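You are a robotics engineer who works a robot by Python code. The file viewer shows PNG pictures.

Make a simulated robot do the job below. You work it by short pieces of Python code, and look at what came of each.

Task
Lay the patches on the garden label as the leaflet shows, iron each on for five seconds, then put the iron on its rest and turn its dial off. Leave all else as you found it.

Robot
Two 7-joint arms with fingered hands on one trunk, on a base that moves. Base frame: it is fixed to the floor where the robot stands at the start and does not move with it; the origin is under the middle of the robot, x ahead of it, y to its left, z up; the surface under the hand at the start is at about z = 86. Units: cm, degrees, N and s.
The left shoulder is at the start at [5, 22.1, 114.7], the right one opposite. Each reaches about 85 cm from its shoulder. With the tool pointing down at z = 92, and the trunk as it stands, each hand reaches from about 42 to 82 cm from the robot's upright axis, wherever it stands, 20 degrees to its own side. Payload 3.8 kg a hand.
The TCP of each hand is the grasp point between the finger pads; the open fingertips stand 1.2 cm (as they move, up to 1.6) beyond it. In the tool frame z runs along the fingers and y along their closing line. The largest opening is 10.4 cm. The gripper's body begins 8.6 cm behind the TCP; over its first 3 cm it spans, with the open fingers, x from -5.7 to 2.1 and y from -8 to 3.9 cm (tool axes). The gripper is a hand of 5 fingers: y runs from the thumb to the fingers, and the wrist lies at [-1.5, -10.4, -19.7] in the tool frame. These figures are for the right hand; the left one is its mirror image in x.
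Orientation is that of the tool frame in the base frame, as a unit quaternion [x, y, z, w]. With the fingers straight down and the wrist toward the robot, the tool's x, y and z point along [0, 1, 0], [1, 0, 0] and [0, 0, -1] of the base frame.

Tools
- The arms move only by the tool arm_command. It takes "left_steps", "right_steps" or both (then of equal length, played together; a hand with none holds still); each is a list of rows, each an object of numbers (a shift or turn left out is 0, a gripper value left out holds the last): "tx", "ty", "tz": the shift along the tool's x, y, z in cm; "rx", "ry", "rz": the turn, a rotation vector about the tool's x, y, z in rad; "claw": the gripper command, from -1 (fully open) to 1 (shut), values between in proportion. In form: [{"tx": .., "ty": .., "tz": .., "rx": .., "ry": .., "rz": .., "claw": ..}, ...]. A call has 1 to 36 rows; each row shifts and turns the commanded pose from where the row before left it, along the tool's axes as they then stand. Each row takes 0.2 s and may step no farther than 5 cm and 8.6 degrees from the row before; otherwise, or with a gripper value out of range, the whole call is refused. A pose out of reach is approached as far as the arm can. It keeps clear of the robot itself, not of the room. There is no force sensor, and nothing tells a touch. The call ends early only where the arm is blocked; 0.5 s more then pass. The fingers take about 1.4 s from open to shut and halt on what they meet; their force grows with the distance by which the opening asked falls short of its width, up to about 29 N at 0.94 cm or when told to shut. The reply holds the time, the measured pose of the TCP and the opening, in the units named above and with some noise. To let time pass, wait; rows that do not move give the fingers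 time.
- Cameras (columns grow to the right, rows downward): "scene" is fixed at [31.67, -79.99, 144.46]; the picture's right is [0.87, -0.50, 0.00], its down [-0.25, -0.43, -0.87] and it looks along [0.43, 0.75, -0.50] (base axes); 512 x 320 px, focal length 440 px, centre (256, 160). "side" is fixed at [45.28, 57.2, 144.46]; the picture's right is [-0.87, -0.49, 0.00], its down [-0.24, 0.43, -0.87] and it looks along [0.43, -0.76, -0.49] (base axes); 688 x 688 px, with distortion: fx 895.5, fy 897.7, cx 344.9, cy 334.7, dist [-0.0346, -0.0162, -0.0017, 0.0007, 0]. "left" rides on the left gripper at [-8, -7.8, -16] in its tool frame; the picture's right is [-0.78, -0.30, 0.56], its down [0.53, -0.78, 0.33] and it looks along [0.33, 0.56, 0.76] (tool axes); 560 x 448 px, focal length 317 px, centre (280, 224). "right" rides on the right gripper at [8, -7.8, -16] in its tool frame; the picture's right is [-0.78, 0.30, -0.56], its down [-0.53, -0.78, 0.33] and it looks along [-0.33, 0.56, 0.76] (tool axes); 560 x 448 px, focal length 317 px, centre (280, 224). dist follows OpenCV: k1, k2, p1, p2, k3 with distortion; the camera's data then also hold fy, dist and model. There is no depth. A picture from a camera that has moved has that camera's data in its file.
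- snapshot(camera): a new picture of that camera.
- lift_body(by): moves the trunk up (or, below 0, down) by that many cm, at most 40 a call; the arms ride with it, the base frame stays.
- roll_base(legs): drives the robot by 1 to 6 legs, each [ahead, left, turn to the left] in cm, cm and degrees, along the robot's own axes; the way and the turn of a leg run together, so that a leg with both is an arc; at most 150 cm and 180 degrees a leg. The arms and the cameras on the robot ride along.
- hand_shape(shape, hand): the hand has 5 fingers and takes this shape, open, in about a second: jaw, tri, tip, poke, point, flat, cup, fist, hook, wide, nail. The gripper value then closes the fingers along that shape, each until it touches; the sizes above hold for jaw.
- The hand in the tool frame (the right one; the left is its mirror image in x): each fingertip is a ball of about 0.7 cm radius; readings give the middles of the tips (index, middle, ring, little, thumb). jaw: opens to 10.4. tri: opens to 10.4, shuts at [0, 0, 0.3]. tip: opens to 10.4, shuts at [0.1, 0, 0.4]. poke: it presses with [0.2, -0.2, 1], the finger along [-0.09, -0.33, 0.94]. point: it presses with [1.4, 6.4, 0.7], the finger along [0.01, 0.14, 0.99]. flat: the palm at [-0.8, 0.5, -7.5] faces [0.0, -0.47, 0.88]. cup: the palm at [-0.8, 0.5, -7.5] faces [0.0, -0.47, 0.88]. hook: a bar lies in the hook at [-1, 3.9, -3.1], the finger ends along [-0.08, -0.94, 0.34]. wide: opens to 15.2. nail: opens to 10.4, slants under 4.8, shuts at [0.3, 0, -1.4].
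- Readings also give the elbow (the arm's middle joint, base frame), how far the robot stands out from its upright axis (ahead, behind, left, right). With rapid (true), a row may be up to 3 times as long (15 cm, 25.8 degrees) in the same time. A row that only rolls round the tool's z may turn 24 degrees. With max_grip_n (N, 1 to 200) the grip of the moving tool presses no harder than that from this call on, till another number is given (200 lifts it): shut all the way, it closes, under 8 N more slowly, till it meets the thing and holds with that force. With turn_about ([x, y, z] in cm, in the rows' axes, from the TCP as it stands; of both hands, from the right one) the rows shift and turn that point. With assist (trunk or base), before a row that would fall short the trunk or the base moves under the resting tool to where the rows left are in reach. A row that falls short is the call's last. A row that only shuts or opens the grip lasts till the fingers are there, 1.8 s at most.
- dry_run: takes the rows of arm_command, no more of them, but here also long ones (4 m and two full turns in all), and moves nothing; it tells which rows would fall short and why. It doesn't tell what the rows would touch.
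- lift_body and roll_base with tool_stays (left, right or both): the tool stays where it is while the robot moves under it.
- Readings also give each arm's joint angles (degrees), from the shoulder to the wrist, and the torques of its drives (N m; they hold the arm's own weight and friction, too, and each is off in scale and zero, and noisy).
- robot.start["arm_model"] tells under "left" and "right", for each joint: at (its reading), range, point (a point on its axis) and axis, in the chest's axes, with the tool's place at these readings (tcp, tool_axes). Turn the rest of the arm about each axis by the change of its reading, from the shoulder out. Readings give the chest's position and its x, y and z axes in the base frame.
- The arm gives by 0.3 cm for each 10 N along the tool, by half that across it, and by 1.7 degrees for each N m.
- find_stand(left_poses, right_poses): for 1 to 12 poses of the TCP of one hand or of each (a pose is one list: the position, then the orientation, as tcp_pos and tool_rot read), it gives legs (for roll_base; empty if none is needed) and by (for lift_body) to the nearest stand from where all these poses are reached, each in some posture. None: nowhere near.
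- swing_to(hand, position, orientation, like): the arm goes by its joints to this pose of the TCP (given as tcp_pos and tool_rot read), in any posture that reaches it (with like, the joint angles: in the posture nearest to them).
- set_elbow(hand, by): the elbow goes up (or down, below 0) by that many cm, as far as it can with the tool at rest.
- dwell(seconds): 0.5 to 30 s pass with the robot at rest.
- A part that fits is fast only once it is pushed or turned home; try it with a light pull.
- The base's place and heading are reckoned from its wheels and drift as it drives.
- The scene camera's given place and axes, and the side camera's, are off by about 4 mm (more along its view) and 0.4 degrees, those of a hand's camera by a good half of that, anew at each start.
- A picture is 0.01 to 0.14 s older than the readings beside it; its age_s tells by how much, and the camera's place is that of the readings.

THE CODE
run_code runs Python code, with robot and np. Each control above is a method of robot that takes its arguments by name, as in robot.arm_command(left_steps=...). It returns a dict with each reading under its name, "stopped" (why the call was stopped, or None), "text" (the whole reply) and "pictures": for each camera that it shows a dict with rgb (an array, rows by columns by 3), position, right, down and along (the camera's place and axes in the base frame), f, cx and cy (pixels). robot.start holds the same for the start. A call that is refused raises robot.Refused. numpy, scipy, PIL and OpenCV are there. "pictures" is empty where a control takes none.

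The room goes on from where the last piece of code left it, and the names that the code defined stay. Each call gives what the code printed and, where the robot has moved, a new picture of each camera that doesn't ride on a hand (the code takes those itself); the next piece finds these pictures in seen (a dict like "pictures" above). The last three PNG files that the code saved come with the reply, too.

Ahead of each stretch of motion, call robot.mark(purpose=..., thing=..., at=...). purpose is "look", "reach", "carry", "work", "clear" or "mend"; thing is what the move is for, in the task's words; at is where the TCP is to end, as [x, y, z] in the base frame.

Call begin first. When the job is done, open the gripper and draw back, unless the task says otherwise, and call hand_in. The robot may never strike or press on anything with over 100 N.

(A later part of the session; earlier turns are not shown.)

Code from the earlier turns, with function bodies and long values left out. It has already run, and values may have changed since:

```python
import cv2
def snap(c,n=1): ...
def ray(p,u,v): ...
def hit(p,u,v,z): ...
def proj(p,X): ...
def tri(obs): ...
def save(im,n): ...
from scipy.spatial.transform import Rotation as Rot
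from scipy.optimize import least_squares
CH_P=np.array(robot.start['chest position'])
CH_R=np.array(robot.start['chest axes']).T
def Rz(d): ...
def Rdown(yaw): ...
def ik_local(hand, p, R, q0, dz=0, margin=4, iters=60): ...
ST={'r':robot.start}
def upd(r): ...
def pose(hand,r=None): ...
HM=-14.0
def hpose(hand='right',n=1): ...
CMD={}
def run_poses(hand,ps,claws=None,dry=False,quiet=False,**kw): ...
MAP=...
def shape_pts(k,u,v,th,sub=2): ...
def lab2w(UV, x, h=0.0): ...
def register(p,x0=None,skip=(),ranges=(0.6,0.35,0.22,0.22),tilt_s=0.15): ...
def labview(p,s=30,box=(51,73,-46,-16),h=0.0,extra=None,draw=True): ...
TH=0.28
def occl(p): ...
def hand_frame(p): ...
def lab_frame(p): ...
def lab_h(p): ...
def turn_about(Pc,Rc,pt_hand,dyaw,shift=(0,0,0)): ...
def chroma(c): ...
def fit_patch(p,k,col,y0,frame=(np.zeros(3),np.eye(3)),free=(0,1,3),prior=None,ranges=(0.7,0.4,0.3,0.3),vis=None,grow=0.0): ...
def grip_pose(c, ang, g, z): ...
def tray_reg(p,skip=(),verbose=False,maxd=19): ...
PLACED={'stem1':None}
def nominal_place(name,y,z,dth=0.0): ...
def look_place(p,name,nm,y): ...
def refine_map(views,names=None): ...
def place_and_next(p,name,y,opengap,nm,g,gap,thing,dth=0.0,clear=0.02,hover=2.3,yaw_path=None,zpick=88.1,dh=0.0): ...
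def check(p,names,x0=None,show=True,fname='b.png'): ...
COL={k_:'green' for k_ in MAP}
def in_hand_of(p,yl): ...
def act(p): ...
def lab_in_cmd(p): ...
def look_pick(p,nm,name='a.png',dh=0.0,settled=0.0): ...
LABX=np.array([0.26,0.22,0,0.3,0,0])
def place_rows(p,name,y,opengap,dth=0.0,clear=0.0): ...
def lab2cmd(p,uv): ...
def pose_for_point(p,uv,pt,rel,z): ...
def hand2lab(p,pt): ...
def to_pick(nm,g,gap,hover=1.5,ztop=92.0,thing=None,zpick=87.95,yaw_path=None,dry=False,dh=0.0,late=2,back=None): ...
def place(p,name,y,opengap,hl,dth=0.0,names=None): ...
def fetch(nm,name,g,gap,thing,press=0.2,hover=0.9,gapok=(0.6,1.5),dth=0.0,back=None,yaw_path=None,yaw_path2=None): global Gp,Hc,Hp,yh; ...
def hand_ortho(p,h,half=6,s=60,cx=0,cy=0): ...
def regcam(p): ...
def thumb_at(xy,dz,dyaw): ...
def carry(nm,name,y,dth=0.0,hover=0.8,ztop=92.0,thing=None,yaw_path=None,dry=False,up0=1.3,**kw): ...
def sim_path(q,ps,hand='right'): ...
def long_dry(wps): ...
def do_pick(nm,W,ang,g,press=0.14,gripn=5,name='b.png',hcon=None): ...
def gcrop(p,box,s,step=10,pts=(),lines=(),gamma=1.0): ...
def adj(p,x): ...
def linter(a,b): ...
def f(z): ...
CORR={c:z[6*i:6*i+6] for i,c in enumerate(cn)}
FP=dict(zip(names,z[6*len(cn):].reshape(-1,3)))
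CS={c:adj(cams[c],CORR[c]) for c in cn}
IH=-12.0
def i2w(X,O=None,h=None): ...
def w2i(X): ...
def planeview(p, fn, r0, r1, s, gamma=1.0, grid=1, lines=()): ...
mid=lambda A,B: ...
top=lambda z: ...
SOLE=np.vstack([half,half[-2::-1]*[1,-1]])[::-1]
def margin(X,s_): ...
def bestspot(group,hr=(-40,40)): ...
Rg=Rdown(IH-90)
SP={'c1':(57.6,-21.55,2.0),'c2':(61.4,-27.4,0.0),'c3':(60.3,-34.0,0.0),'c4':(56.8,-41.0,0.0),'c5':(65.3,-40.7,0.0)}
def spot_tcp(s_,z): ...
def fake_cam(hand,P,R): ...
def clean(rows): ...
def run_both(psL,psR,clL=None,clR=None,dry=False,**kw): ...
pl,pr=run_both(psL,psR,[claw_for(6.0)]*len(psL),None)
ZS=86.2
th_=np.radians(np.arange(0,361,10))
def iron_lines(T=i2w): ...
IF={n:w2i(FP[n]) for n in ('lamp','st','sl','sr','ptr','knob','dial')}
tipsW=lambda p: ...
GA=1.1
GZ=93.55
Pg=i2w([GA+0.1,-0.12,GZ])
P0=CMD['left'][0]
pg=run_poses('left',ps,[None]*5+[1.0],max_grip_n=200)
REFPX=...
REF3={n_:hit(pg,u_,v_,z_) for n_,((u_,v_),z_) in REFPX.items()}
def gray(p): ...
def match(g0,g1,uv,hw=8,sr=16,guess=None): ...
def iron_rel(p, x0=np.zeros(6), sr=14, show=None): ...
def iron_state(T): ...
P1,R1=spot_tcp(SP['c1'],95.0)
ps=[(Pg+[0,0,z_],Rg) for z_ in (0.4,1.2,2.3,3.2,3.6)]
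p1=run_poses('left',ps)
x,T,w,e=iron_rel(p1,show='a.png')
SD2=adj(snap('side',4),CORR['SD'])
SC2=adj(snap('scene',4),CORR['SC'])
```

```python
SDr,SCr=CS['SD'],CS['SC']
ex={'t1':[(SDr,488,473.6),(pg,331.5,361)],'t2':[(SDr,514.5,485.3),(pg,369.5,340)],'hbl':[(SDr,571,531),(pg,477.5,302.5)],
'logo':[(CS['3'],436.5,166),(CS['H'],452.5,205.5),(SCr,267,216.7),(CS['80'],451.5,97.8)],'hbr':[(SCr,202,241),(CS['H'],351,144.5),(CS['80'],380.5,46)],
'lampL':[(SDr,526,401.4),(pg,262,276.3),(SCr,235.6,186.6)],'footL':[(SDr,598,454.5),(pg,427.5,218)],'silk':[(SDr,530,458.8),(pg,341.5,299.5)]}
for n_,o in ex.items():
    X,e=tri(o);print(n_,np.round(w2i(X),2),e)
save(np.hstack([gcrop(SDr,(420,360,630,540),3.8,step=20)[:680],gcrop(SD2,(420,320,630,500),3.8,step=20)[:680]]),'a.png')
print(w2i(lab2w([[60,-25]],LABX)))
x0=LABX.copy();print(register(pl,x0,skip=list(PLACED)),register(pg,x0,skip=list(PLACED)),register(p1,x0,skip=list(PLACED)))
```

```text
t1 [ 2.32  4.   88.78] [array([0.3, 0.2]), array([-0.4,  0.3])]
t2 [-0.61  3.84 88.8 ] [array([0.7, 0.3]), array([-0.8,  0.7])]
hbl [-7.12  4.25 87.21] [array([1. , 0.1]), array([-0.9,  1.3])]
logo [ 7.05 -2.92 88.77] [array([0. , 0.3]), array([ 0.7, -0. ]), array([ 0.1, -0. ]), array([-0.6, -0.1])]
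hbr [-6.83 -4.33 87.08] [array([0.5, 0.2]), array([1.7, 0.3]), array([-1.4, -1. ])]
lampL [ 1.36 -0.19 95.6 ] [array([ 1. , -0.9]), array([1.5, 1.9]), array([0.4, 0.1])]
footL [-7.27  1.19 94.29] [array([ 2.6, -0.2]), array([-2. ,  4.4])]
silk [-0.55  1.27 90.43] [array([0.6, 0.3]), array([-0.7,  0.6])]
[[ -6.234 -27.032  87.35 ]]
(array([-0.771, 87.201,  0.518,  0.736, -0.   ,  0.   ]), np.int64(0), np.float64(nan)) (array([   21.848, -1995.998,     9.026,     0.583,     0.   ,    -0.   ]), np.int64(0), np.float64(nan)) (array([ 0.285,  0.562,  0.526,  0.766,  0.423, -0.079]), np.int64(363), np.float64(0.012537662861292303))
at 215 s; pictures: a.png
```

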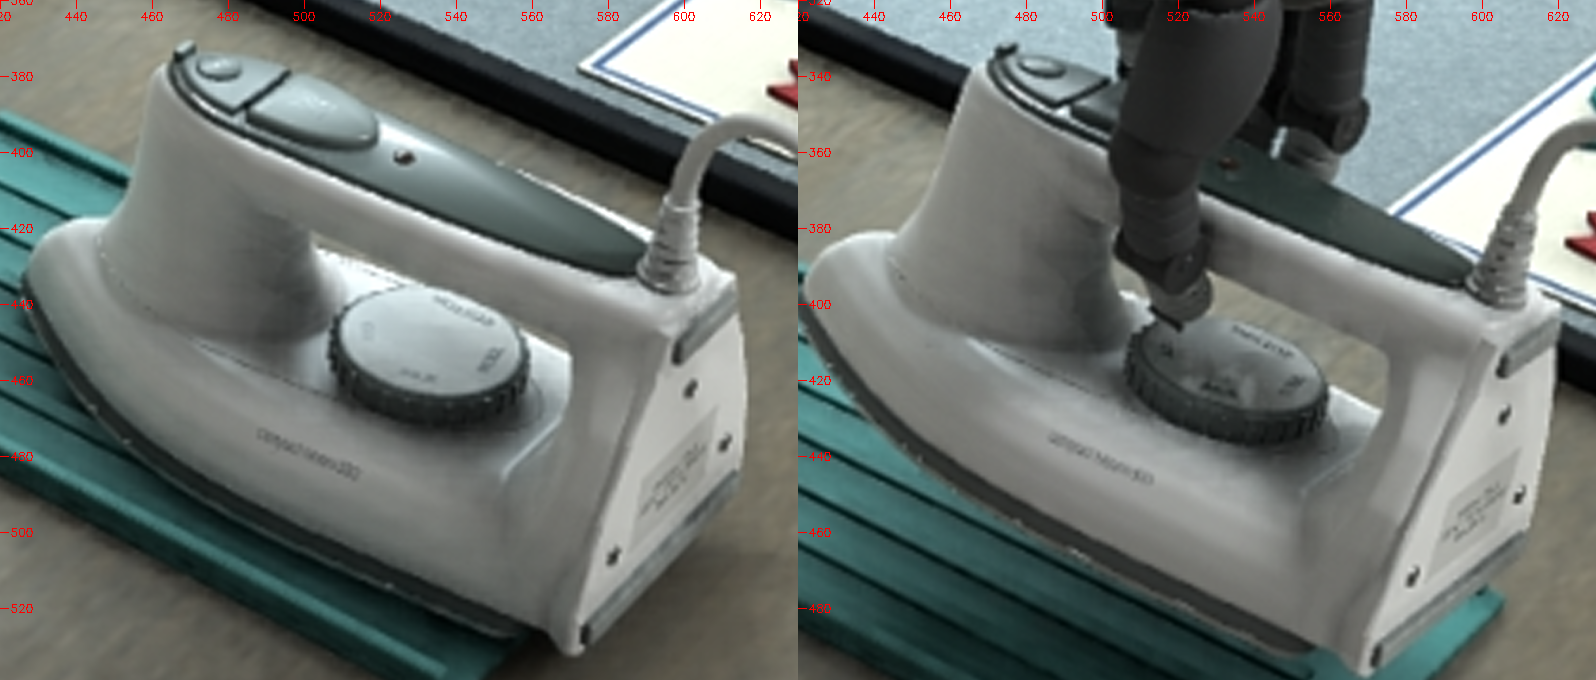

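```python
def on_ray(p,uv,Xi):
    d=ray(p,*uv);o=np.array(p['position']);return w2i(o+d*((i2w(Xi)-o)@d))
FSD={'st':((601.6,462.4),IF['st'],4),'sl':((581.2,506.4),IF['sl'],4),'sr':((610.6,476.4),IF['sr'],4),'knob':((468.6,373.5),IF['knob'],4),'btn':((477.5,377.8),(6.9,0,95.9),6),'lamp':((526,401.4),IF['lamp'],3),
't1':((493,476),(1.8,4,88.8),6),'t2':((510,483.3),(-0.1,3.85,88.8),6),'hbl':((573,527.5),(-7.15,3.9,87.4),5),'foot':((598.3,453),(-7.25,1.2,94.4),4),'notch':((483.5,389),(6.0,1.3,95.6),5),'plate':((598.5,485),(-7,0,89.2),7)}
FSC={'ptr':((234.1,220.7),IF['ptr'],2.5),'logo':((267,216.7),(7.05,-2.92,88.77),6),'hbr':((202.5,240),(-6.83,-4.33,87.1),3),'dial':((230,215.5),(0,-2.5,90.2),5),'sleeve':((199.5,192),(-6,0,95.7),4)}
REFPX.update({'txt1':((338,357),88.8),'txt2':((364,343),88.8),'silk':((341.5,299.5),90.5),'hbl':((476,302),87.25),'foot':((426.5,218),94.7)})
for k_ in('crook','foot2','dialrim'): REFPX.pop(k_,None)
REF3={n_:hit(pg,u_,v_,z_) for n_,((u_,v_),z_) in REFPX.items()}
FL={n_:(REFPX[n_][0],w2i(REF3[n_]),5 if n_=='lamp' else 8) for n_ in REFPX}
Oc=np.array([1.1,0,93.5])
def mkT(x): 
    Rm=Rz(IH)@Rot.from_rotvec(np.radians(x[3:6])).as_matrix();return lambda Xi:(np.asarray(Xi,float)-Oc)@Rm.T+i2w(Oc)+x[:3]
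def joint_fit(sets,x0,verbose=True):
    x=np.r_[x0,np.zeros(3)]
    for it in range(2):
        D=[]
        for ref,cur,F,ish in sets:
            g0,g1=gray(ref),gray(cur)
            for n_,(uv,Xi,hw) in F.items():
                Xi=on_ray(ref,uv,np.array(Xi,float));g_=proj(cur,mkT(x)(Xi)+(x[6:] if ish else 0))
                v_,m=match(g0,g1,np.array(uv,float),hw=hw,sr=3 if it else 4,guess=g_);D.append((n_,cur,Xi,v_,np.clip((m-0.55)/0.3,0,1),ish))
        f=lambda y:np.r_[np.ravel([(proj(c,mkT(y)(Xi)+(y[6:] if ish else 0))-v_)*w/(0.5 if ish else 0.35) for n_,c,Xi,v_,w,ish in D]),y[6:]/0.12]
        s=least_squares(f,x,loss='cauchy');x=s.x
    if verbose: print([(d[0],round(float(d[4]),1),round(float(np.linalg.norm(s.fun[2*i:2*i+2])),1)) for i,d in enumerate(D)])
    return x,D,np.sqrt(np.diag(np.linalg.inv(s.jac.T@s.jac)))
x0=np.r_[0,0,4.1,8.9,-2.7,0]
for nm,sets in (('fixed',[(SDr,SD2,FSD,0),(SCr,SC2,FSC,0)]),('left',[(pg,p1,FL,1)]),('all',[(SDr,SD2,FSD,0),(SCr,SC2,FSC,0),(pg,p1,FL,1)])):
    xj,D,sg=joint_fit(sets,x0);print(nm,xj,sg,iron_state(mkT(xj))[::2])
```

```text
[('st', 1.0, 0.8), ('sl', 1.0, 0.4), ('sr', 1.0, 0.6), ('knob', 1.0, 1.0), ('btn', 0.4, 0.3), ('lamp', 0.3, 0.4), ('t1', 1.0, 1.3), ('t2', 1.0, 0.8), ('hbl', 1.0, 1.0), ('foot', 1.0, 0.4), ('notch', 1.0, 0.8), ('plate', 0.7, 2.1), ('ptr', 1.0, 0.0), ('logo', 0.2, 0.4), ('hbr', 1.0, 0.1), ('dial', 0.9, 0.0), ('sleeve', 0.0, 0.0)]
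fixed [ 0.018 -0.015  4.178  8.303 -3.322  0.077  0.     0.     0.   ] [0.018 0.04  0.031 0.459 0.198 0.252 0.12  0.12  0.12 ] (array([ 64.811, -12.549,  90.403]), {'head': -12.16, 'nose_up': 3.32, 'left_up': 8.3})
[('lamp', 0.8, 0.6), ('htr', 1.0, 0.3), ('hbl', 1.0, 0.5), ('silk', 0.9, 0.8), ('txt1', 1.0, 0.5), ('txt2', 1.0, 1.3), ('foot', 1.0, 1.5), ('sleeve', 1.0, 0.7), ('inlay', 1.0, 1.2)]
left [ 0.011  0.096  4.247  8.808 -2.604 -0.15   0.    -0.     0.   ] [0.121 0.126 0.135 0.433 0.311 0.289 0.12  0.12  0.12 ] (array([ 64.731, -12.354,  90.491]), {'head': -12.35, 'nose_up': 2.58, 'left_up': 8.81})
[('st', 1.0, 0.5), ('sl', 1.0, 0.5), ('sr', 1.0, 0.6), ('knob', 1.0, 1.3), ('btn', 0.4, 0.6), ('lamp', 0.3, 0.2), ('t1', 1.0, 0.3), ('t2', 1.0, 0.9), ('hbl', 1.0, 1.6), ('foot', 1.0, 1.0), ('notch', 1.0, 1.7), ('plate', 0.7, 2.0), ('ptr', 1.0, 0.1), ('logo', 0.2, 0.3), ('hbr', 1.0, 0.1), ('dial', 1.0, 0.1), ('sleeve', 0.0, 0.0), ('lamp', 0.8, 0.9), ('htr', 1.0, 0.6), ('hbl', 1.0, 3.3), ('silk', 1.0, 0.5), ('txt1', 1.0, 0.6), ('txt2', 1.0, 1.4), ('foot', 1.0, 1.7), ('sleeve', 1.0, 1.0), ('inlay', 1.0, 0.2)]
all [ 0.028 -0.001  4.169  8.607 -3.141  0.144 -0.018  0.089  0.079] [0.016 0.038 0.03  0.346 0.2   0.208 0.023 0.046 0.06 ] (array([ 64.806, -12.494,  90.402]), {'head': -12.09, 'nose_up': 3.14, 'left_up': 8.6})
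at 215 s; pictures: none, as the robot has not moved
```

```python
xj[3]=8.5;xj[4]=-3.15;T1=lambda Xi,T_=mkT(xj.copy()),o=xj[6:].copy():T_(Xi)+o
RB={'p':p1,'F':{}}
for n_,c,Xi,v_,w,ish in D:
    if ish:
        d=ray(p1,*v_);o=np.array(p1['position']);Xw=o+d*((T1(Xi)-o)@d);RB['F'][n_]=(v_,Xw,5 if n_=='lamp' else 8)
for n_,uv,Xi in (('solecorner',(450,326.5),(-5.3,4.1,86.7)),('dialrim',(362,300),(-2.3,1.2,90.4))):
    d=ray(p1,*uv);o=np.array(p1['position']);RB['F'][n_]=(np.array(uv,float),o+d*((T1(np.array(Xi,float))-o)@d),7)
RB['T']=T1
def iron_now(p,x0=np.zeros(6),sr=8,show=None):
    ref=RB['p'];g0,g1=gray(ref),gray(p);C=ref['hand'][0];A=Rz(IH)
    mv=lambda x,X:(X-C)@Rot.from_rotvec(A@np.radians(x[3:])).as_matrix().T+C+A@x[:3]
    F=list(RB['F'].values());X=np.array([f_[1] for f_ in F]);x=np.array(x0,float)
    for it in range(2):
        M=[match(g0,g1,f_[0],hw=f_[2],sr=sr if it==0 else 3,guess=g_) for f_,g_ in zip(F,proj(ref,mv(x,X)))];V=np.array([m[0] for m in M]);w=np.array([np.clip((m[1]-0.6)/0.3,0,1) for m in M])
        s=least_squares(lambda y:np.r_[((proj(ref,mv(y,X))-V)*w[:,None]).ravel()/0.4,y[:3]/0.2,y[3:]/4],x,loss='cauchy');x=s.x
    Ph,Rh=p['hand'];P0_,R0h=ref['hand']
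    T=lambda Xi:((mv(x,RB['T'](Xi))-P0_)@R0h)@Rh.T+Ph
    p['iron']=T;p['ix']=x
    print('in-hand change',np.round(x,2),'w',np.round(w,1),'res',np.round(np.linalg.norm(proj(ref,mv(x,X))-V,axis=1),1))
    O,A_,d=iron_state(T);print('iron sole origin',np.round(O,2),'uv',np.round(Rz(-HM)@O,2),d)
    return T
def hand_for_iron(p,O1,head,use_err=1.0):
    # commanded hand pose that puts the sole origin at O1, level, with this heading
    O,A_,_=iron_state(p['iron']);Ph,Rh=p['hand'];dR=Rz(head)@A_.T
    Pa=O1+dR@(Ph-O);Ra=dR@Rh;Pc,Rc=p['cmd']
    eR=Rot.from_matrix(Rh@Rc.T).as_rotvec()*use_err
    return Pa-(Ph-Pc)*use_err,Rot.from_rotvec(-eR).as_matrix()@Ra
def spot_O(s_,z):
    W=lab2w([s_[:2]],LABX)[0];W[2]=z;return W,HM+LABX[3]+s_[2]
def blend(P0,R0_,P1,R1,fs,lift=0.0,fr=None):
    rv=Rot.from_matrix(R1@R0_.T).as_rotvec();fr=fs if fr is None else fr
    return [(P0+(P1-P0)*f_+[0,0,lift*np.sin(np.pi*f_)],Rot.from_rotvec(rv*g_).as_matrix()@R0_) for f_,g_ in zip(fs,fr)]
def sole_low(p,ps):
    Ph,Rh=p['hand'];S=(p['iron'](np.c_[SOLE,np.full(len(SOLE),ZS)])-Ph)@Rh;return np.round([(S@R.T+P)[:,2].min() for P,R in ps],2)
iron_now(p1)
P1,R1=hand_for_iron(p1,*spot_O(SP['c1'],88.9))
n=12;t=np.arange(1,n+1)/n;fs=3*t**2-2*t**3
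ps=blend(*CMD['left'],P1,R1,fs,lift=1.0,fr=np.clip(t*1.25,0,1))
print(P1,sole_low(p1,ps));print(run_poses('left',ps,dry=True))
full=list(ps)
for n_,s_ in SP.items(): full+=[hand_for_iron(p1,*spot_O(s_,z_)) for z_ in(89,87.3,89)]
full+=[hand_for_iron(p1,i2w([0,0,z_]),IH) for z_ in (89.5,86)]
print(run_poses('left',full,dry=True))
```

```text
in-hand change [0. 0. 0. 0. 0. 0.] w [1. 1. 1. 1. 1. 1. 1. 1. 1. 1. 1.] res [0. 0. 0. 0. 0. 0. 0. 0. 0. 0. 0.]
iron sole origin [ 64.79 -12.42  90.48] uv [65.87  3.62 90.48] {'head': -12.09, 'nose_up': 3.15, 'left_up': 8.49}
[ 52.033 -35.208  95.64 ] [89.56 89.72 89.92 90.1  90.2  90.18 90.   89.72 89.39 89.03 88.78 88.69]
every row is in reach
left fingertips at the last pose, as now bent (base frame): [[51.0, -36.4, 95.6], [52.9, -36.2, 95.5], [54.3, -37.7, 95.8], [55.5, -39.8, 97.2], [52.3, -33.8, 95.5]]
left hand would fall short: row 16, 17, 18, 19, 20, 21, 22, 23, 24, 25, 26, 27, 28, 29 (row 16: joint 1, 2 at its end (1 is at the shoulder); short by 3.4 cm and 1.0 degrees; another posture of the arm reaches the last pose; with assist the robot looks for a place from which the rows are in reach)
left fingertips at the last pose, as now bent (base frame): [[64.2, -15.2, 92.7], [66.1, -15.0, 92.6], [67.5, -16.5, 92.9], [68.7, -18.6, 94.3], [65.5, -12.6, 92.5]]
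at 215 s; pictures: scene, side
```

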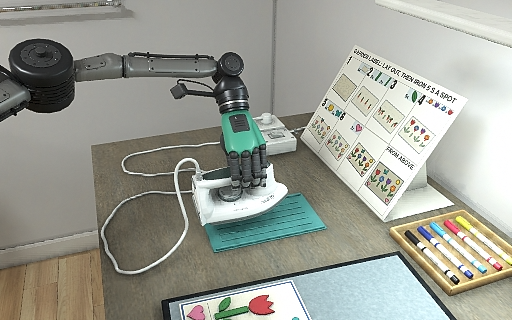

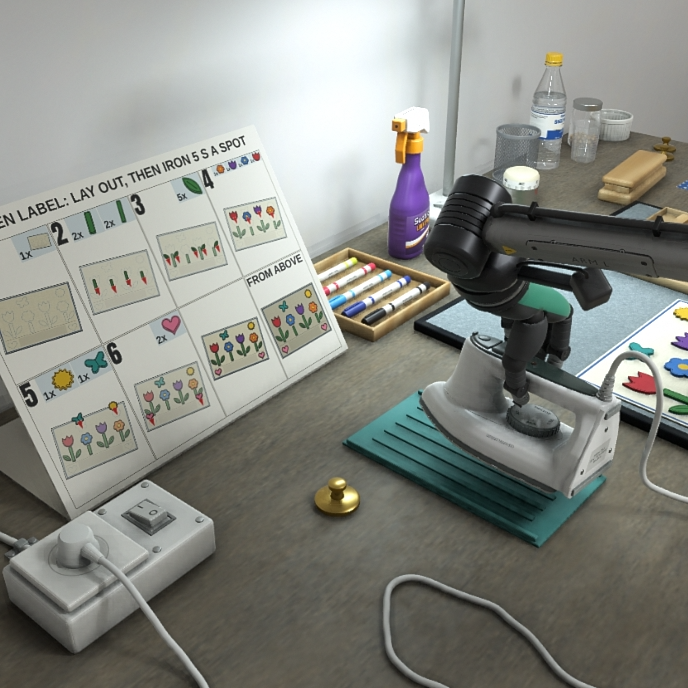

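```python
fc=fake_cam('left',np.array([39.823,-4.7,106.132]),Rdown(-70))
print('leg foot',hit(fc,432,62,0),hit(fc,420,62,0),hit(fc,443,60,0))
for z_ in (20,28): print('base outline',z_,[np.round(hit(fc,u_,v_,z_)[:2]-[6.82,-38.57],0).tolist() for u_,v_ in ((480,135),(462,160),(462,190),(478,245),(500,285),(530,305),(558,310))])
print('handles',hit(fc,408,55,78),hit(fc,408,100,78),hit(fc,412,360,78))
q0=np.array(ST['r']['left_joint angles'])
def sim_base(q,ps,turn,shift=(0,0),hand='left',dz=0):
    bx,by,bh=ST['r']['robot x, y, heading'];B=np.array([bx,by,0]);chp=B+np.r_[shift,dz]+Rz(turn)@(np.array(ST['r']['chest position'])-B);chR=Rz(turn)@np.array(ST['r']['chest axes']).T;out=[]
    for p_,R in ps:
        q,e=ik_local(hand,CH_R@(chR.T@(p_-chp))+CH_P,CH_R@chR.T@R,q,margin=3);out.append((q,e))
    return out
def densify(seq_,step=4):
    out=[seq_[0]]
    for b in seq_[1:]:
        a=out[-1];n=max(1,int(np.linalg.norm(b[0]-a[0])/step));out+=blend(*a,*b,np.arange(1,n+1)/n)
    return out
key=[hand_for_iron(p1,*spot_O(s_,88)) for s_ in SP.values()]+[hand_for_iron(p1,i2w([0,0,87]),IH)]
for turn in (0,-15,-20,-25,-30):
    q=q0
    for tt in np.linspace(0,turn,6): q,e=sim_base(q,[CMD['left']],tt)[0]
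    print('turn',turn,'start',np.round(q),round(e,2));a=CMD['left']
    for b in key:
        o=sim_base(q,densify([a,b]),turn);q=o[-1][0];a=b;print('   ',np.round(q),round(max(e for _,e in o),2))
print(robot.find_stand(left_poses=[list(map(float,P))+list(map(float,Rot.from_matrix(R).as_quat())) for P,R in key])['text'])
```

```text
leg foot [  27.583 -123.799    0.   ] [  32.12  -126.979    0.   ] [  23.394 -122.113    0.   ]
base outline 20 [[14.0, -27.0], [21.0, -21.0], [23.0, -10.0], [23.0, 8.0], [21.0, 20.0], [16.0, 25.0], [11.0, 27.0]]
base outline 28 [[15.0, -22.0], [21.0, -16.0], [23.0, -6.0], [23.0, 10.0], [21.0, 21.0], [16.0, 26.0], [12.0, 28.0]]
handles [ 31.971 -48.663  78.   ] [ 33.565 -39.301  78.   ] [39.692 -0.556 78.   ]
turn 0 start [-63. 144.  53.  53. 155. -83. -98.] 0.35
    [-58. 143.  55.  96. 157. -51. -77.] 0.35
    [-63. 144.  63.  98. 150. -44. -71.] 3.73
    [-63. 144.  65. 107. 145. -33. -62.] 6.37
    [-63. 144.  67. 117. 136. -24. -51.] 8.98
    [-63. 144.  66. 109. 143. -23. -61.] 12.89
    [ -63.  144.   48.   55.  161.  -80. -101.] 12.89
turn -15 start [-49. 117.  45.  72. 146. -80. -92.] 0.0
    [-48. 118.  46. 111. 146. -49. -68.] 0.0
    [-54. 133.  51. 101. 153. -47. -70.] 0.0
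    [-55. 141.  53. 102. 153. -39. -64.] 0.01
    [-63. 144.  65. 108. 134. -34. -42.] 0.55
    [-63. 144.  63.  98. 144. -34. -56.] 3.81
    [-63. 117.  54.  63. 152. -84. -98.] 3.81
turn -20 start [-42. 106.  42.  76. 140. -82. -89.] 0.01
    [-43. 108.  42. 115. 140. -51. -64.] 0.01
    [-50. 124.  47. 106. 149. -46. -67.] 0.0
    [-51. 134.  49. 107. 150. -38. -61.] 0.01
    [-50. 144.  50. 111. 150. -28. -53.] 0.01
    [-63. 144.  62.  93. 145. -39. -56.] 0.83
    [-62. 107.  58.  68. 146. -85. -95.] 0.83
turn -25 start [-33.  95.  41.  80. 131. -86. -85.] 0.0
    [-36.  97.  38. 119. 131. -55. -58.] 0.0
    [-43. 117.  40. 110. 146. -46. -65.] 0.0
    [-46. 127.  43. 112. 148. -37. -60.] 0.01
    [-46. 138.  45. 116. 148. -26. -51.] 0.01
    [-56. 141.  52.  96. 152. -38. -59.] 0.0
    [-46.  98.  42.  72. 144. -85. -94.] 0.01
turn -30 start [-25.  82.  44.  83. 119. -94. -80.] 0.0
    [-27.  82.  35. 122. 120. -64. -51.] 0.01
    [-31. 108.  30. 114. 141. -46. -62.] 0.01
    [-37. 120.  34. 116. 146. -36. -58.] 0.01
    [-39. 132.  38. 120. 148. -24. -50.] 0.0
    [-51. 134.  47. 101. 152. -36. -59.] 0.0
    [-29.  85.  37.  76. 132. -91. -89.] 0.01
legs: [[7.5, 0.0, 0.0]]
by: -10.0
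at 215 s; pictures: scene, side
```

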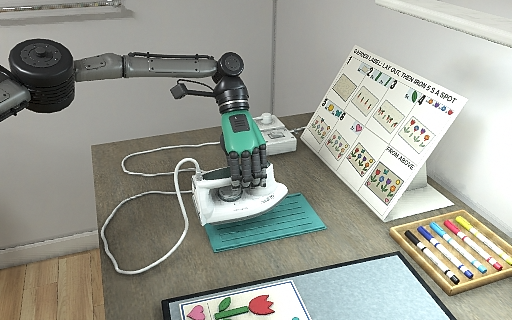

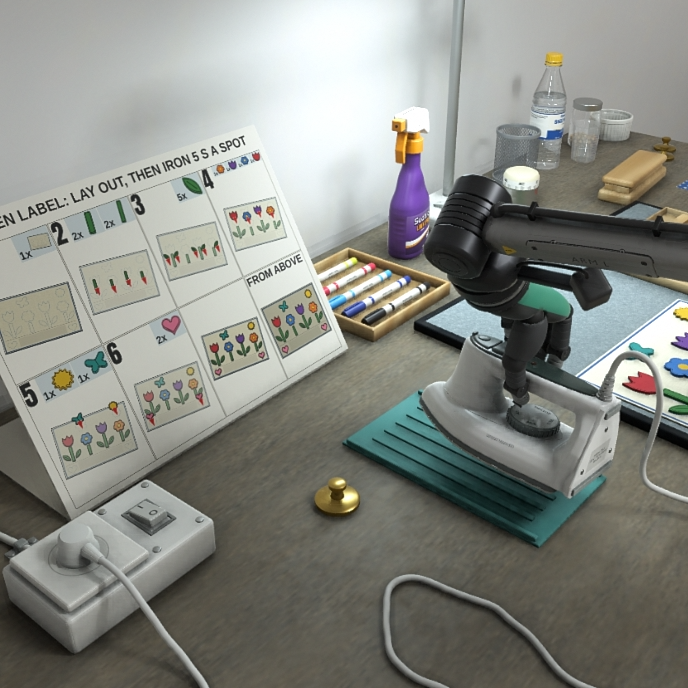

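```python
e_=np.array([np.cos(np.radians(-99.6)),np.sin(np.radians(-99.6))])
for turn,sh in ((-28,0),(-25,5),(-22,8),(-20,10),(-25,10),(-18,14),(-22,14)):
    q=q0
    for f_ in np.linspace(0,1,8): q,e=sim_base(q,[CMD['left']],turn*f_,e_*sh*f_)[0]
    s_=f'turn {turn} shift {sh} start {np.round(q)} {e:.2f}\n';a=CMD['left']
    for b in key:
        o=sim_base(q,densify([a,b]),turn,e_*sh);q=o[-1][0];a=b;s_+=f'    {np.round(q)} {o[-1][1]:.2f}\n'
    qr=np.array(ST['r']['right_joint angles'])
    for f_ in np.linspace(0,1,8): qr,e=sim_base(qr,[CMD['right']],turn*f_,e_*sh*f_,'right')[0]
    print(s_+f'    right {np.round(qr)} {e:.2f}')
```

```text
turn -28 shift 0 start [-29.  87.  43.  82. 124. -91. -82.] 0.01
    [-32.  88.  37. 121. 125. -60. -54.] 0.00
    [-38. 111.  36. 113. 143. -46. -63.] 0.00
    [-42. 122.  39. 114. 146. -36. -58.] 0.02
    [-43. 134.  41. 118. 147. -25. -49.] 0.00
    [-54. 137.  50.  99. 151. -37. -58.] 0.00
    [-38.  91.  40.  74. 138. -88. -91.] 0.01
    right [ 91.  36. -71.  72. 114. -88. -68.] 0.00
turn -25 shift 5 start [-35.  95.  42.  71. 131. -92. -92.] 0.01
    [-34.  87.  40. 117. 127. -66. -61.] 0.00
    [-38. 108.  36. 110. 143. -52. -68.] 0.00
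    [-41. 118.  39. 114. 146. -42. -63.] 0.02
    [-42. 128.  41. 120. 146. -30. -54.] 0.00
    [-53. 133.  49.  99. 152. -40. -63.] 0.00
    [ -46.  100.   40.   62.  147.  -91. -102.] 0.01
    right [ 90.  38. -72.  80. 114. -84. -60.] 0.00
turn -22 shift 8 start [-42. 103.  43.  63. 138. -92. -99.] 0.00
    [-37.  90.  42. 113. 131. -67. -66.] 0.00
    [-41. 109.  39. 107. 145. -56. -72.] 0.00
    [-43. 118.  41. 111. 147. -46. -66.] 0.02
    [-43. 126.  42. 119. 146. -34. -57.] 0.00
    [-54. 133.  50.  98. 153. -43. -66.] 0.00
    [ -56.  109.   42.   51.  154.  -95. -108.] 0.00
    right [ 90.  41. -72.  85. 113. -81. -55.] 0.00
turn -20 shift 10 start [ -48.  108.   44.   56.  142.  -94. -104.] 0.01
    [-39.  93.  42. 110. 134. -68. -70.] 0.00
    [-43. 110.  41. 104. 146. -58. -74.] 0.00
    [-45. 118.  42. 110. 147. -48. -69.] 0.02
    [-44. 125.  43. 118. 146. -37. -59.] 0.00
    [-55. 133.  51.  97. 153. -46. -68.] 0.00
    [ -63.  115.   44.   41.  158.  -99. -113.] 0.01
    right [ 89.  42. -72.  89. 112. -79. -52.] 0.00
turn -25 shift 10 start [ -38.   98.   42.   60.  133.  -96. -100.] 0.01
    [-33.  79.  43. 113. 125. -75. -64.] 0.00
    [-33. 100.  34. 108. 138. -61. -70.] 0.00
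    [-36. 108.  35. 114. 141. -50. -65.] 0.00
    [-38. 117.  37. 122. 141. -37. -55.] 0.00
    [-50. 125.  46. 102. 151. -44. -66.] 0.00
    [ -52.  105.   37.   47.  154.  -98. -111.] 0.00
    right [ 91.  34. -72.  83. 112. -80. -54.] 0.00
turn -18 shift 14 start [ -58.  117.   46.   39.  148. -100. -113.] 0.02
    [-40.  93.  43. 105. 136. -72. -75.] 0.00
    [-44. 109.  42. 101. 147. -63. -78.] 0.00
    [-45. 115.  43. 107. 147. -53. -72.] 0.02
    [-44. 121.  43. 117. 145. -42. -63.] 0.00
    [-55. 131.  50.  96. 154. -49. -72.] 0.00
    [ -63.  118.   39.   36.  161. -100. -117.] 1.56
    right [ 90.  41. -72.  92. 110. -76. -47.] 0.00
turn -22 shift 14 start [ -51.  108.   44.   44.  143.  -99. -111.] 0.02
    [-35.  83.  43. 108. 128. -78. -71.] 0.00
    [-36. 101.  36. 104. 141. -65. -75.] 0.00
    [-38. 107.  37. 111. 143. -55. -69.] 0.00
    [-39. 114.  38. 121. 141. -43. -60.] 0.00
    [-50. 124.  46. 100. 152. -49. -71.] 0.00
    [ -63.  114.   38.   33.  161. -103. -119.] 0.82
    right [ 90.  35. -73.  87. 110. -77. -48.] 0.00
at 215 s; pictures: none, as the robot has not moved
```

```python
pr0=hpose('right',3);pr0['cmd']=CMD['right'];pr0['read']=pose('right')
print('reg before',register(pr0,pr['lab'],skip=list(PLACED)))
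robot.mark(purpose='carry',thing='iron',at=[float(x) for x in hand_for_iron(p1,*spot_O(SP['c1'],87.6))[0]])
r=robot.roll_base(legs=[[0,0,-27]],tool_stays='both');upd(r);print(r['text'])
p2=hpose('left',3);p2['read']=pose('left');pr1=hpose('right',3);pr1['read']=pose('right')
print('left',p2['hand'][0]-p1['hand'][0],p2['read'][0]-p1['read'][0],np.degrees(Rot.from_matrix(p2['hand'][1]@p1['hand'][1].T).as_rotvec()))
print('right',pr1['hand'][0]-pr0['hand'][0],np.degrees(Rot.from_matrix(pr1['hand'][1]@pr0['hand'][1].T).as_rotvec()))
print('reg after',register(pr1,pr['lab'],skip=list(PLACED),ranges=(1.2,0.7,0.35,0.22,0.22)))
iron_now(p2)
save(np.hstack([cv2.resize(p2['rgb'],(700,560),interpolation=cv2.INTER_CUBIC),cv2.resize(pr1['rgb'],(700,560),interpolation=cv2.INTER_CUBIC)]),'a.png')
```

```text
reg before (array([ 0.474,  0.063, -0.189,  0.281, -0.089, -0.096]), np.int64(634), np.float64(0.005853781546138265))
clock: 219.7
left_tcp_pos: [64.96, -13.26, 97.37]
left_tool_rot: [0.995, -0.099, -0.001, 0.0]
left_finger_gap: 2.05
left_shape: jaw
left_fingertips: [[-0.78, 1.29, 0.19], [1.14, 0.76, 0.19], [2.76, 1.9, -0.14], [4.28, 3.96, -1.14], [0.12, -1.54, -0.02]]
left_joint angles: [-37.7, 89.6, 50.2, 81.8, 125.8, -89.5, -82.3]
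left_joint torques: [11.84, 11.39, 11.9, 1.01, 1.49, 0.0, -0.03]
left_elbow: [36.82, 3.98, 114.74]
right_tcp_pos: [49.95, -74.04, 98.81]
right_tool_rot: [0.109, 0.994, 0.001, -0.001]
right_finger_gap: 1.81
right_shape: nail
right_fingertips: [[0.3, 1.68, -1.29], [-0.76, -0.34, -4.79], [-2.57, -0.75, -5.54], [-3.52, -0.84, -6.07], [0.32, -1.81, -1.44]]
right_joint angles: [91.2, 37.2, -71.9, 72.2, 115.0, -87.9, -67.8]
right_joint torques: [17.85, 0.28, 7.59, 1.16, 0.61, 0.27, -0.04]
right_elbow: [17.16, -85.35, 112.26]
trunk travel left (down, up): [-22.4, 23.2]
robot x, y, heading: [6.76, -38.47, -26.4]
stands out: [64.2, 37.0, 64.8, 44.9]
chest position: [7.61, -39.06, 115.15]
chest axes: [[0.8867, -0.4399, -0.1424], [0.4444, 0.8958, -0.0007], [0.1279, -0.0626, 0.9898]]
left [-0.188  0.429  0.003] [-0.39  0.67  0.1 ] [0.091 0.295 0.397]
right [ 0.236  0.285 -0.114] [0.135 0.104 0.343]
reg after (array([ 0.497, -0.564,  2.024,  0.422,  7.888,  4.584]), np.int64(217), np.float64(0.010274192947366475))
in-hand change [ 0.17  0.03  0.06 -1.02 -3.27 -1.02] w [0.6 1.  1.  1.  1.  1.  1.  1.  1.  1.  0.8] res [0.3 0.1 0.5 0.1 0.1 0.1 0.  0.1 0.2 0.4 0.5]
iron sole origin [ 65.11 -12.18  90.49] uv [66.12  3.93 90.49] {'head': -12.63, 'nose_up': 6.12, 'left_up': 7.49}
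at 220 s; pictures: scene, side, a.png
```

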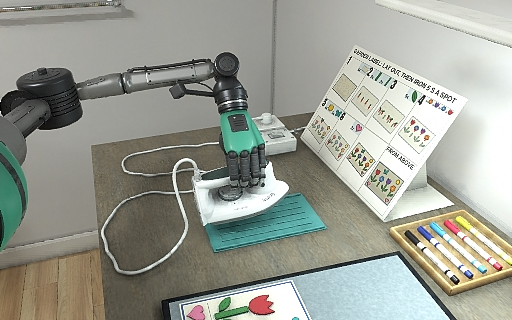

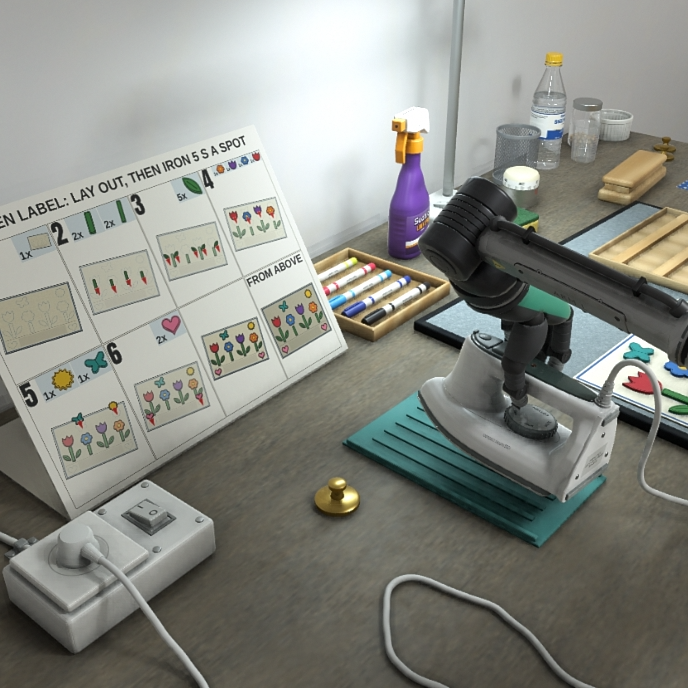

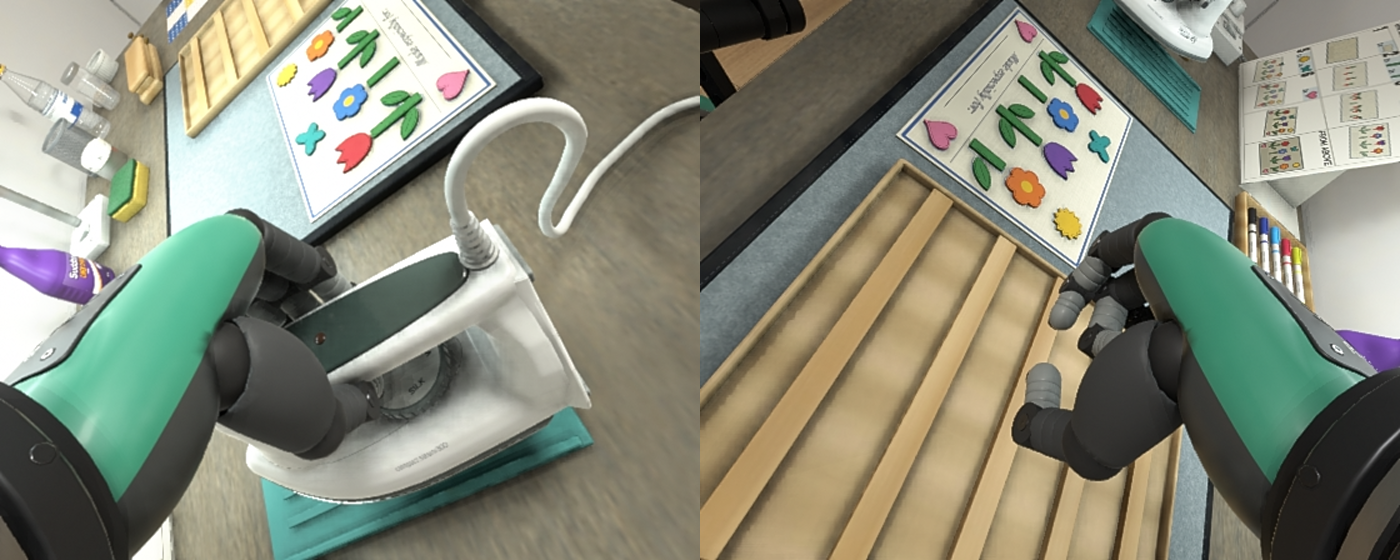

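```python
def cam_motion(pa,pb,pts):
    # static world points seen in pa; returns the pose correction for pb
    g0,g1=gray(pa),gray(pb);U=proj(pa,pts);M=[match(g0,g1,u_,hw=9,sr=8,guess=g_) for u_,g_ in zip(U,proj(pb,pts))];V=np.array([m[0] for m in M]);w=np.array([m[1]>0.8 for m in M])
    c=pts.mean(0)
    f=lambda y:np.r_[((proj(pb,(pts-c)@Rot.from_rotvec(np.radians(y[3:])).as_matrix().T+c+y[:3])-V)[w]).ravel()/0.3,y[2]/0.15,y[3:5]/0.15]
    s=least_squares(f,np.zeros(6),loss='soft_l1');return s.x,w.sum(),np.median(np.abs(s.fun))
LP=lab2w([MAP[n_][1:3] for n_ in MAP]+[linter('bl','bf'),linter('br','bf'),linter('br','bn')],LABX,0.2)
print('right',cam_motion(pr0,pr1,LP));print('left',cam_motion(p1,p2,LP))
dx=cam_motion(pr0,pr1,LP)[0];x0=pr0['lab'].copy();x0[:3]+=Rz(-HM)@dx[:3];x0[3]+=dx[5]
print('reg after',register(pr1,x0,skip=list(PLACED)))
p3=hpose('left',3);p3['read']=pose('left');iron_now(p3,p2['ix']);print(ST['r']['clock'],robot.snapshot(camera='left').get('clock'))
def lab_by_patches(p,x0,names):
    x=np.array(x0,float)
    for it in range(3):
        p['lab']=x;ob=[]
        for n_ in names:
            y0=PL0[n_];y,fr,res=fit_patch(p,MAP[n_][0],COL[n_],[y0[0],y0[1],TH/2,y0[3],0,0],lab_frame(p))
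            if fr>0.55 and res<0.6: ob.append((y0[:2],proj(p,lab2w([y[:2]],x,TH/2)[0])))
        if len(ob)<3: return x,len(ob),9
        A=np.array([o[0] for o in ob]);V=np.array([o[1] for o in ob])
        s=least_squares(lambda y:np.r_[(proj(p,lab2w(A,y,TH/2))-V).ravel()/0.5,y[4:]/0.2,(y[2]-x0[2])/0.3],x,loss='soft_l1');x=s.x
    p['lab']=x;return x,len(ob),np.median(np.abs(s.fun))
PL0={n_:np.array([MAP[n_][1]+d[0],MAP[n_][2]+d[1],TH/2,MAP[n_][3]+d[2],0,0]) for n_,d in dict(stem1=(0.2,0.04,1),stem2=(-0.03,-0.14,0.8),stem3=(0.01,0.02,0.2),stem4=(-0.06,0.13,-0.8),leaf1=(0.07,0,4),leaf2=(0,0.12,-2.5),leaf3=(0,-0.05,-2.5),leaf4=(-0.02,0.05,1),leaf5=(0.07,-0.07,-4),red=(-0.04,0.2,-2),blue=(-0.08,0.01,-2),purple=(0.11,0.1,-2),orange=(0.11,-0.1,0.5),sun=(0.13,-0.04,0.4),fly=(0,-0.05,-1.4),heart1=(0.01,-0.02,-0.2),heart2=(0,0.07,1)).items()}
for nm,p in (('pl',pl),('p1',p1),('p3',p3)): print(nm,lab_by_patches(p,LABX,list(MAP)))
save(labview(p3,32,h=TH,extra=[shape_pts(MAP[n_][0],*PL0[n_][[0,1,3]],1)[0] for n_ in MAP]),'a.png')
```

```text
right (array([-0.059,  0.061, -0.062,  0.058,  0.076,  0.176]), np.int64(20), np.float64(0.35701505680208356))
left (array([0.103, 0.119, 0.047, 0.011, 0.165, 0.245]), np.int64(20), np.float64(0.33493765895552013))
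reg after (array([ 0.396,  0.122, -0.276,  0.476, -0.061, -0.005]), np.int64(611), np.float64(0.005565093032112253))
in-hand change [ 0.17  0.03  0.06 -1.02 -3.25 -1.03] w [0.6 1.  1.  1.  1.  1.  1.  1.  1.  1.  0.8] res [0.5 0.2 0.5 0.2 0.  0.  0.1 0.3 0.2 0.4 0.4]
iron sole origin [ 65.1  -12.18  90.49] uv [66.12  3.93 90.49] {'head': -12.64, 'nose_up': 6.1, 'left_up': 7.5}
219.7 None
pl (array([0.371, 0.492, 0.731, 0.8  , 0.065, 0.03 ]), 14, np.float64(0.4694686238507302))
p1 (array([0.276, 0.425, 0.573, 0.789, 0.069, 0.044]), 14, np.float64(0.49260968491444146))
p3 (array([0.334, 0.564, 0.606, 1.01 , 0.078, 0.072]), 14, np.float64(0.3905497686726734))
at 220 s; pictures: a.png
```

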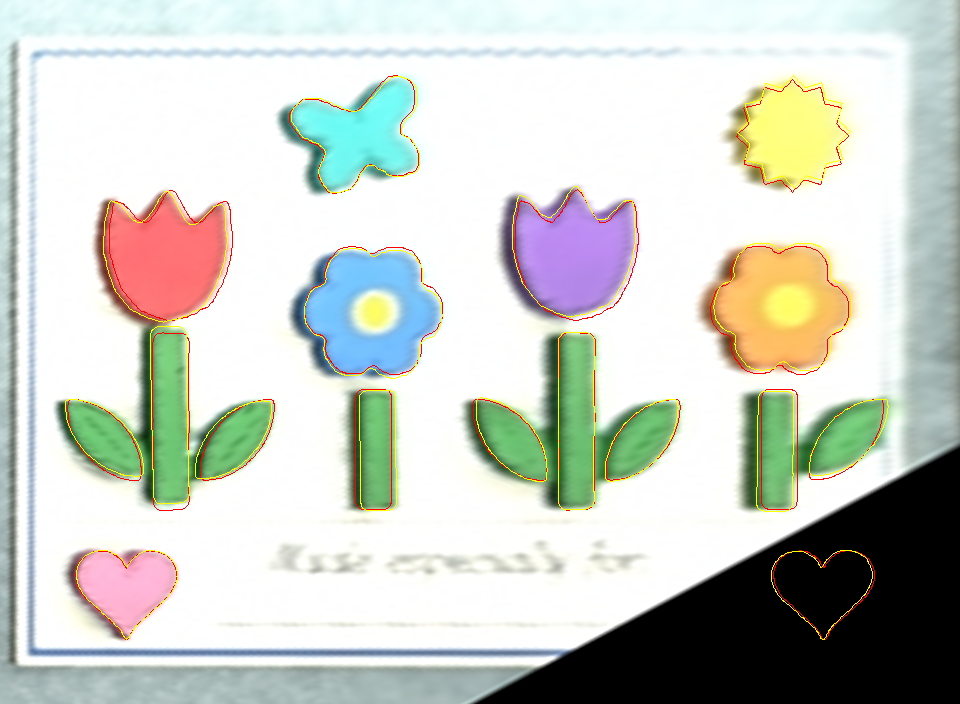

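```python
LABX0=LABX.copy();LABX=np.array([0.35,0.28,0,0.5,0,0])
Pm=(p2['hand'][0]+p3['hand'][0]+p3['read'][0])/3-[0,0,0.1]
Rm_=Rot.from_matrix([p2['hand'][1],p3['hand'][1],p3['read'][1]]).mean().as_matrix()
CMD['left']=(Pm,Rm_);p3['cmd']=CMD['left']
CMD['right']=((pr1['hand'][0]+pr1['read'][0])/2+[0,0,0.15],Rot.from_matrix([pr1['hand'][1],pr1['read'][1]]).mean().as_matrix())
P1,R1=hand_for_iron(p3,*spot_O(SP['c1'],89.0),use_err=0)
n=12;t=np.arange(1,n+1)/n;fs=3*t**2-2*t**3
ps=blend(*CMD['left'],P1,R1,fs,lift=1.2,fr=np.clip(t*1.3,0,1))
print(P1,sole_low(p3,ps));t_=run_poses('left',ps,dry=True);print(t_)
full=list(ps)
for n_,s_ in SP.items(): full+=[hand_for_iron(p3,*spot_O(s_,z_),use_err=0) for z_ in(89,87.3,89)]
full+=[hand_for_iron(p3,i2w([0,0,z_]),IH,use_err=0) for z_ in (89.5,86)]
t2=run_poses('left',full,dry=True);print(t2)
if t_.startswith('every') and t2.startswith('every'):
    ph=run_poses('left',ps);print(ph['tips'][[0,1,2,4]].ravel(),ST['r']['left_joint torques'])
    T=iron_now(ph,p3['ix'])
    prr=hpose('right',3);SD2=adj(snap('side',4),CORR['SD']);SC2=adj(snap('scene',4),CORR['SC'])
    save(np.hstack([cv2.resize(ph['rgb'],(700,560),interpolation=cv2.INTER_CUBIC),gcrop(prr,(190,0,400,168),3.34,lines=iron_lines(T)[:1],step=0)[:560]]),'a.png')
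    save(gcrop(SC2,(140,200,330,320),6,lines=iron_lines(T)[:1],pts=[T(x_) for x_ in IF.values()],step=20),'b.png')
```

```text
[ 51.808 -35.158  95.882] [89.48 89.72 90.   90.27 90.46 90.5  90.36 90.08 89.75 89.38 89.1  89.  ]
every row is in reach
left fingertips at the last pose, as now bent (base frame): [[50.8, -36.2, 96.0], [52.8, -36.0, 95.7], [54.2, -37.4, 96.0], [55.5, -39.7, 97.2], [52.2, -33.6, 95.7]]
every row is in reach
left fingertips at the last pose, as now bent (base frame): [[64.0, -15.0, 93.0], [66.0, -14.8, 92.7], [67.3, -16.3, 93.0], [68.6, -18.5, 94.2], [65.4, -12.5, 92.7]]
t=222.6 cmd [ 51.808 -35.158  95.882] yaw -100.3 | err cam [0.307 0.024 0.321] read [0.312 0.038 0.258] rot [ 0.25  -0.139 -0.239] gap 2.0 tips [-1.34  1.01  0.18 -0.07 -1.72  0.07] q=[-36.3, 94.6, 42.2, 118.3, 129.9, -60.4, -52.5]
[-1.34  1.01  0.18  1.14  0.73  0.35  2.77  2.07 -0.07 -0.07 -1.72  0.07] [11.84, 7.07, 11.27, 0.82, 1.59, 0.71, 0.0]
in-hand change [ 0.07  0.33  0.09 -4.14 -1.95 -2.92] w [0.  0.5 0.  0.5 0.7 0.4 0.  0.  0.4 0.5 0.4] res [4.4 0.7 3.3 1.1 2.6 2.7 3.8 2.8 3.2 0.2 0.9]
iron sole origin [ 51.09 -34.63  89.34] uv [ 57.95 -21.25  89.34] {'head': -13.55, 'nose_up': -0.9, 'left_up': -3.02}
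at 223 s; pictures: scene, side, a.png, b.png
```

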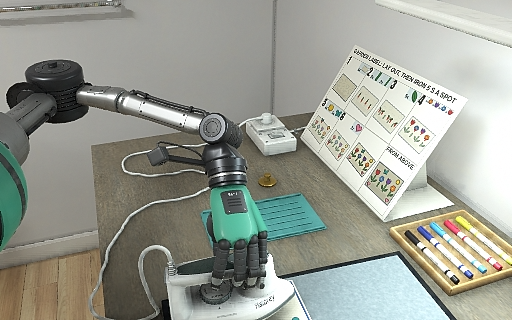

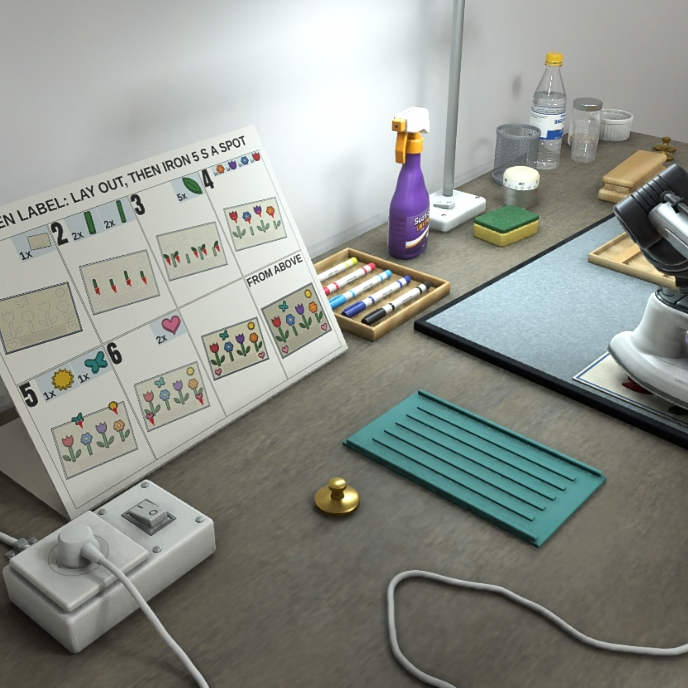

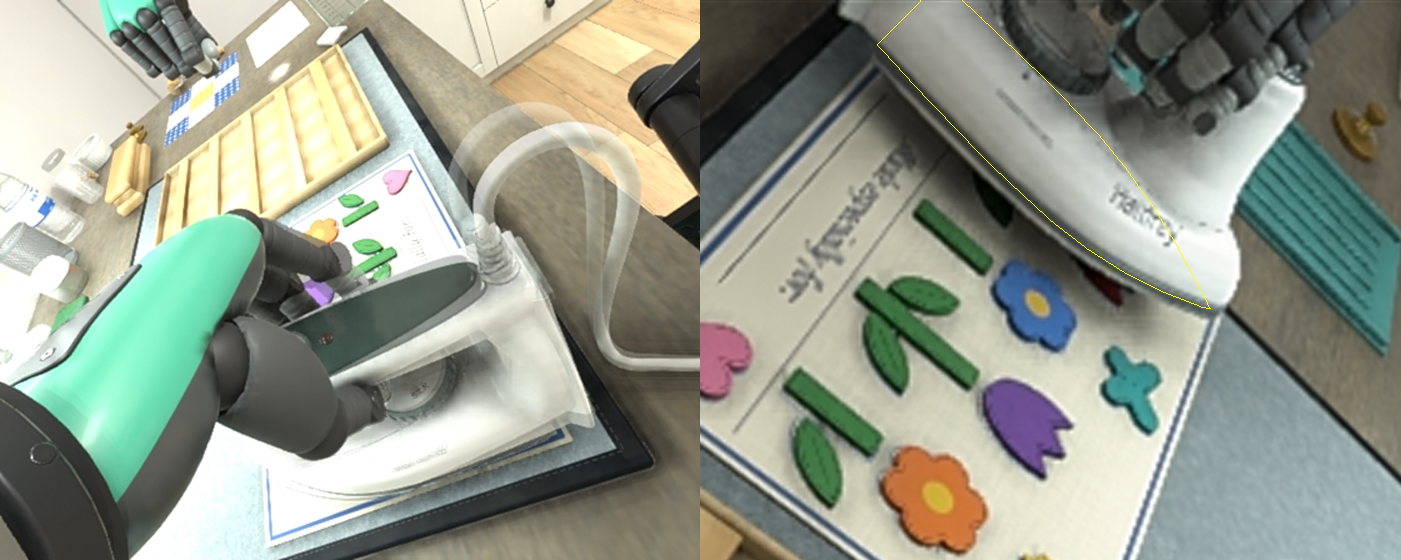

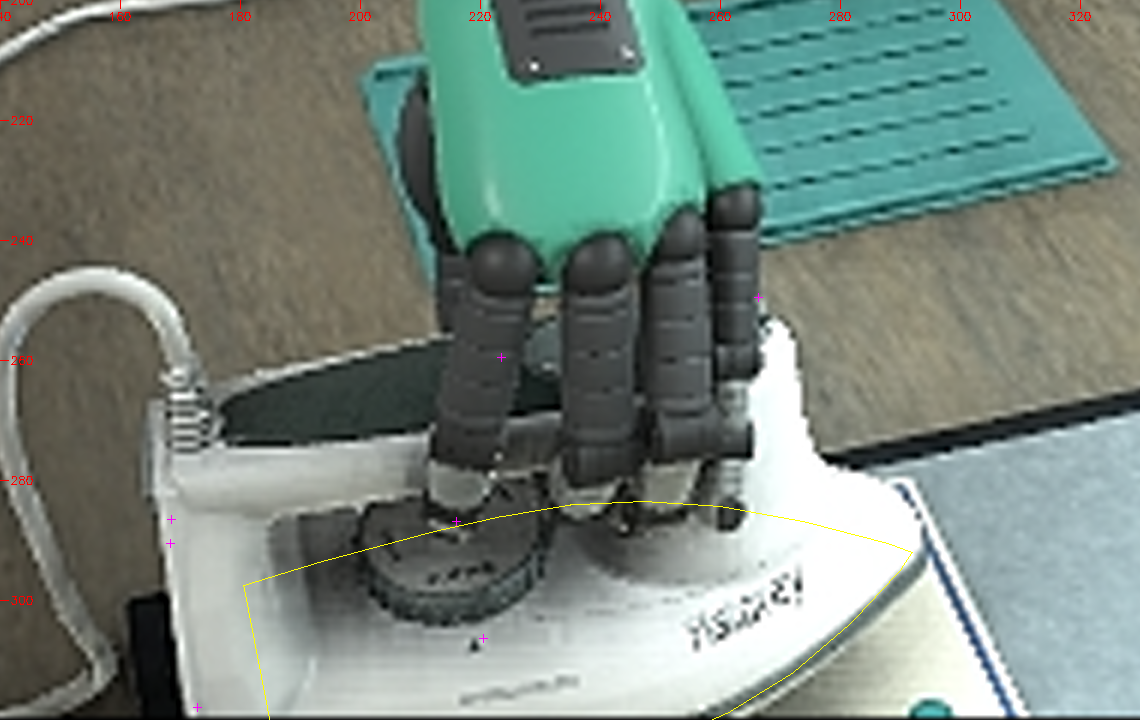

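```python
def fresh(hand,n=3):
    upd(robot.snapshot(camera=hand));p=hpose(hand,n);p['cmd']=CMD[hand];p['read']=pose(hand);return p
r=robot.snapshot(camera='left');print([k_ for k_ in r],r['text'][:300])
ph=hpose('left',3);ph['cmd']=CMD['left'];ph['read']=pose('left')
T=iron_now(ph,[0,0.3,0,-4,-3,-3],sr=14)
prr=hpose('right',3);SD2=adj(snap('side',4),CORR['SD']);SC2=adj(snap('scene',4),CORR['SC'])
save(np.hstack([gcrop(ph,(200,140,500,440),2.5,lines=iron_lines(T)[:2],pts=[T(x_) for x_ in IF.values()],step=0)[:700],gcrop(prr,(190,0,400,168),4.2,lines=iron_lines(T)[:1],pts=[T(x_) for x_ in IF.values()],step=0)[:700]]),'a.png')
save(np.hstack([gcrop(SC2,(150,210,310,320),6,lines=iron_lines(T)[:1],pts=[T(x_) for x_ in IF.values()],step=20),gcrop(SD2,(578,270,688,435),4,lines=iron_lines(T)[:1],pts=[T(x_) for x_ in IF.values()],step=20)]),'b.png')
```

```text
['stopped', 'text', 'taken', 'pictures'] taken
in-hand change [-0.14  0.25  0.12 -2.25 -4.72 -5.88] w [0.3 1.  0.5 0.7 0.5 0.5 0.4 0.5 1.  0.4 0.6] res [1.  0.1 0.  0.3 0.2 0.3 1.  2.9 0.5 3.3 0.7]
iron sole origin [ 51.31 -34.51  89.35] uv [ 58.14 -21.07  89.35] {'head': -16.21, 'nose_up': 2.26, 'left_up': -1.25}
at 223 s; pictures: a.png, b.png
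```

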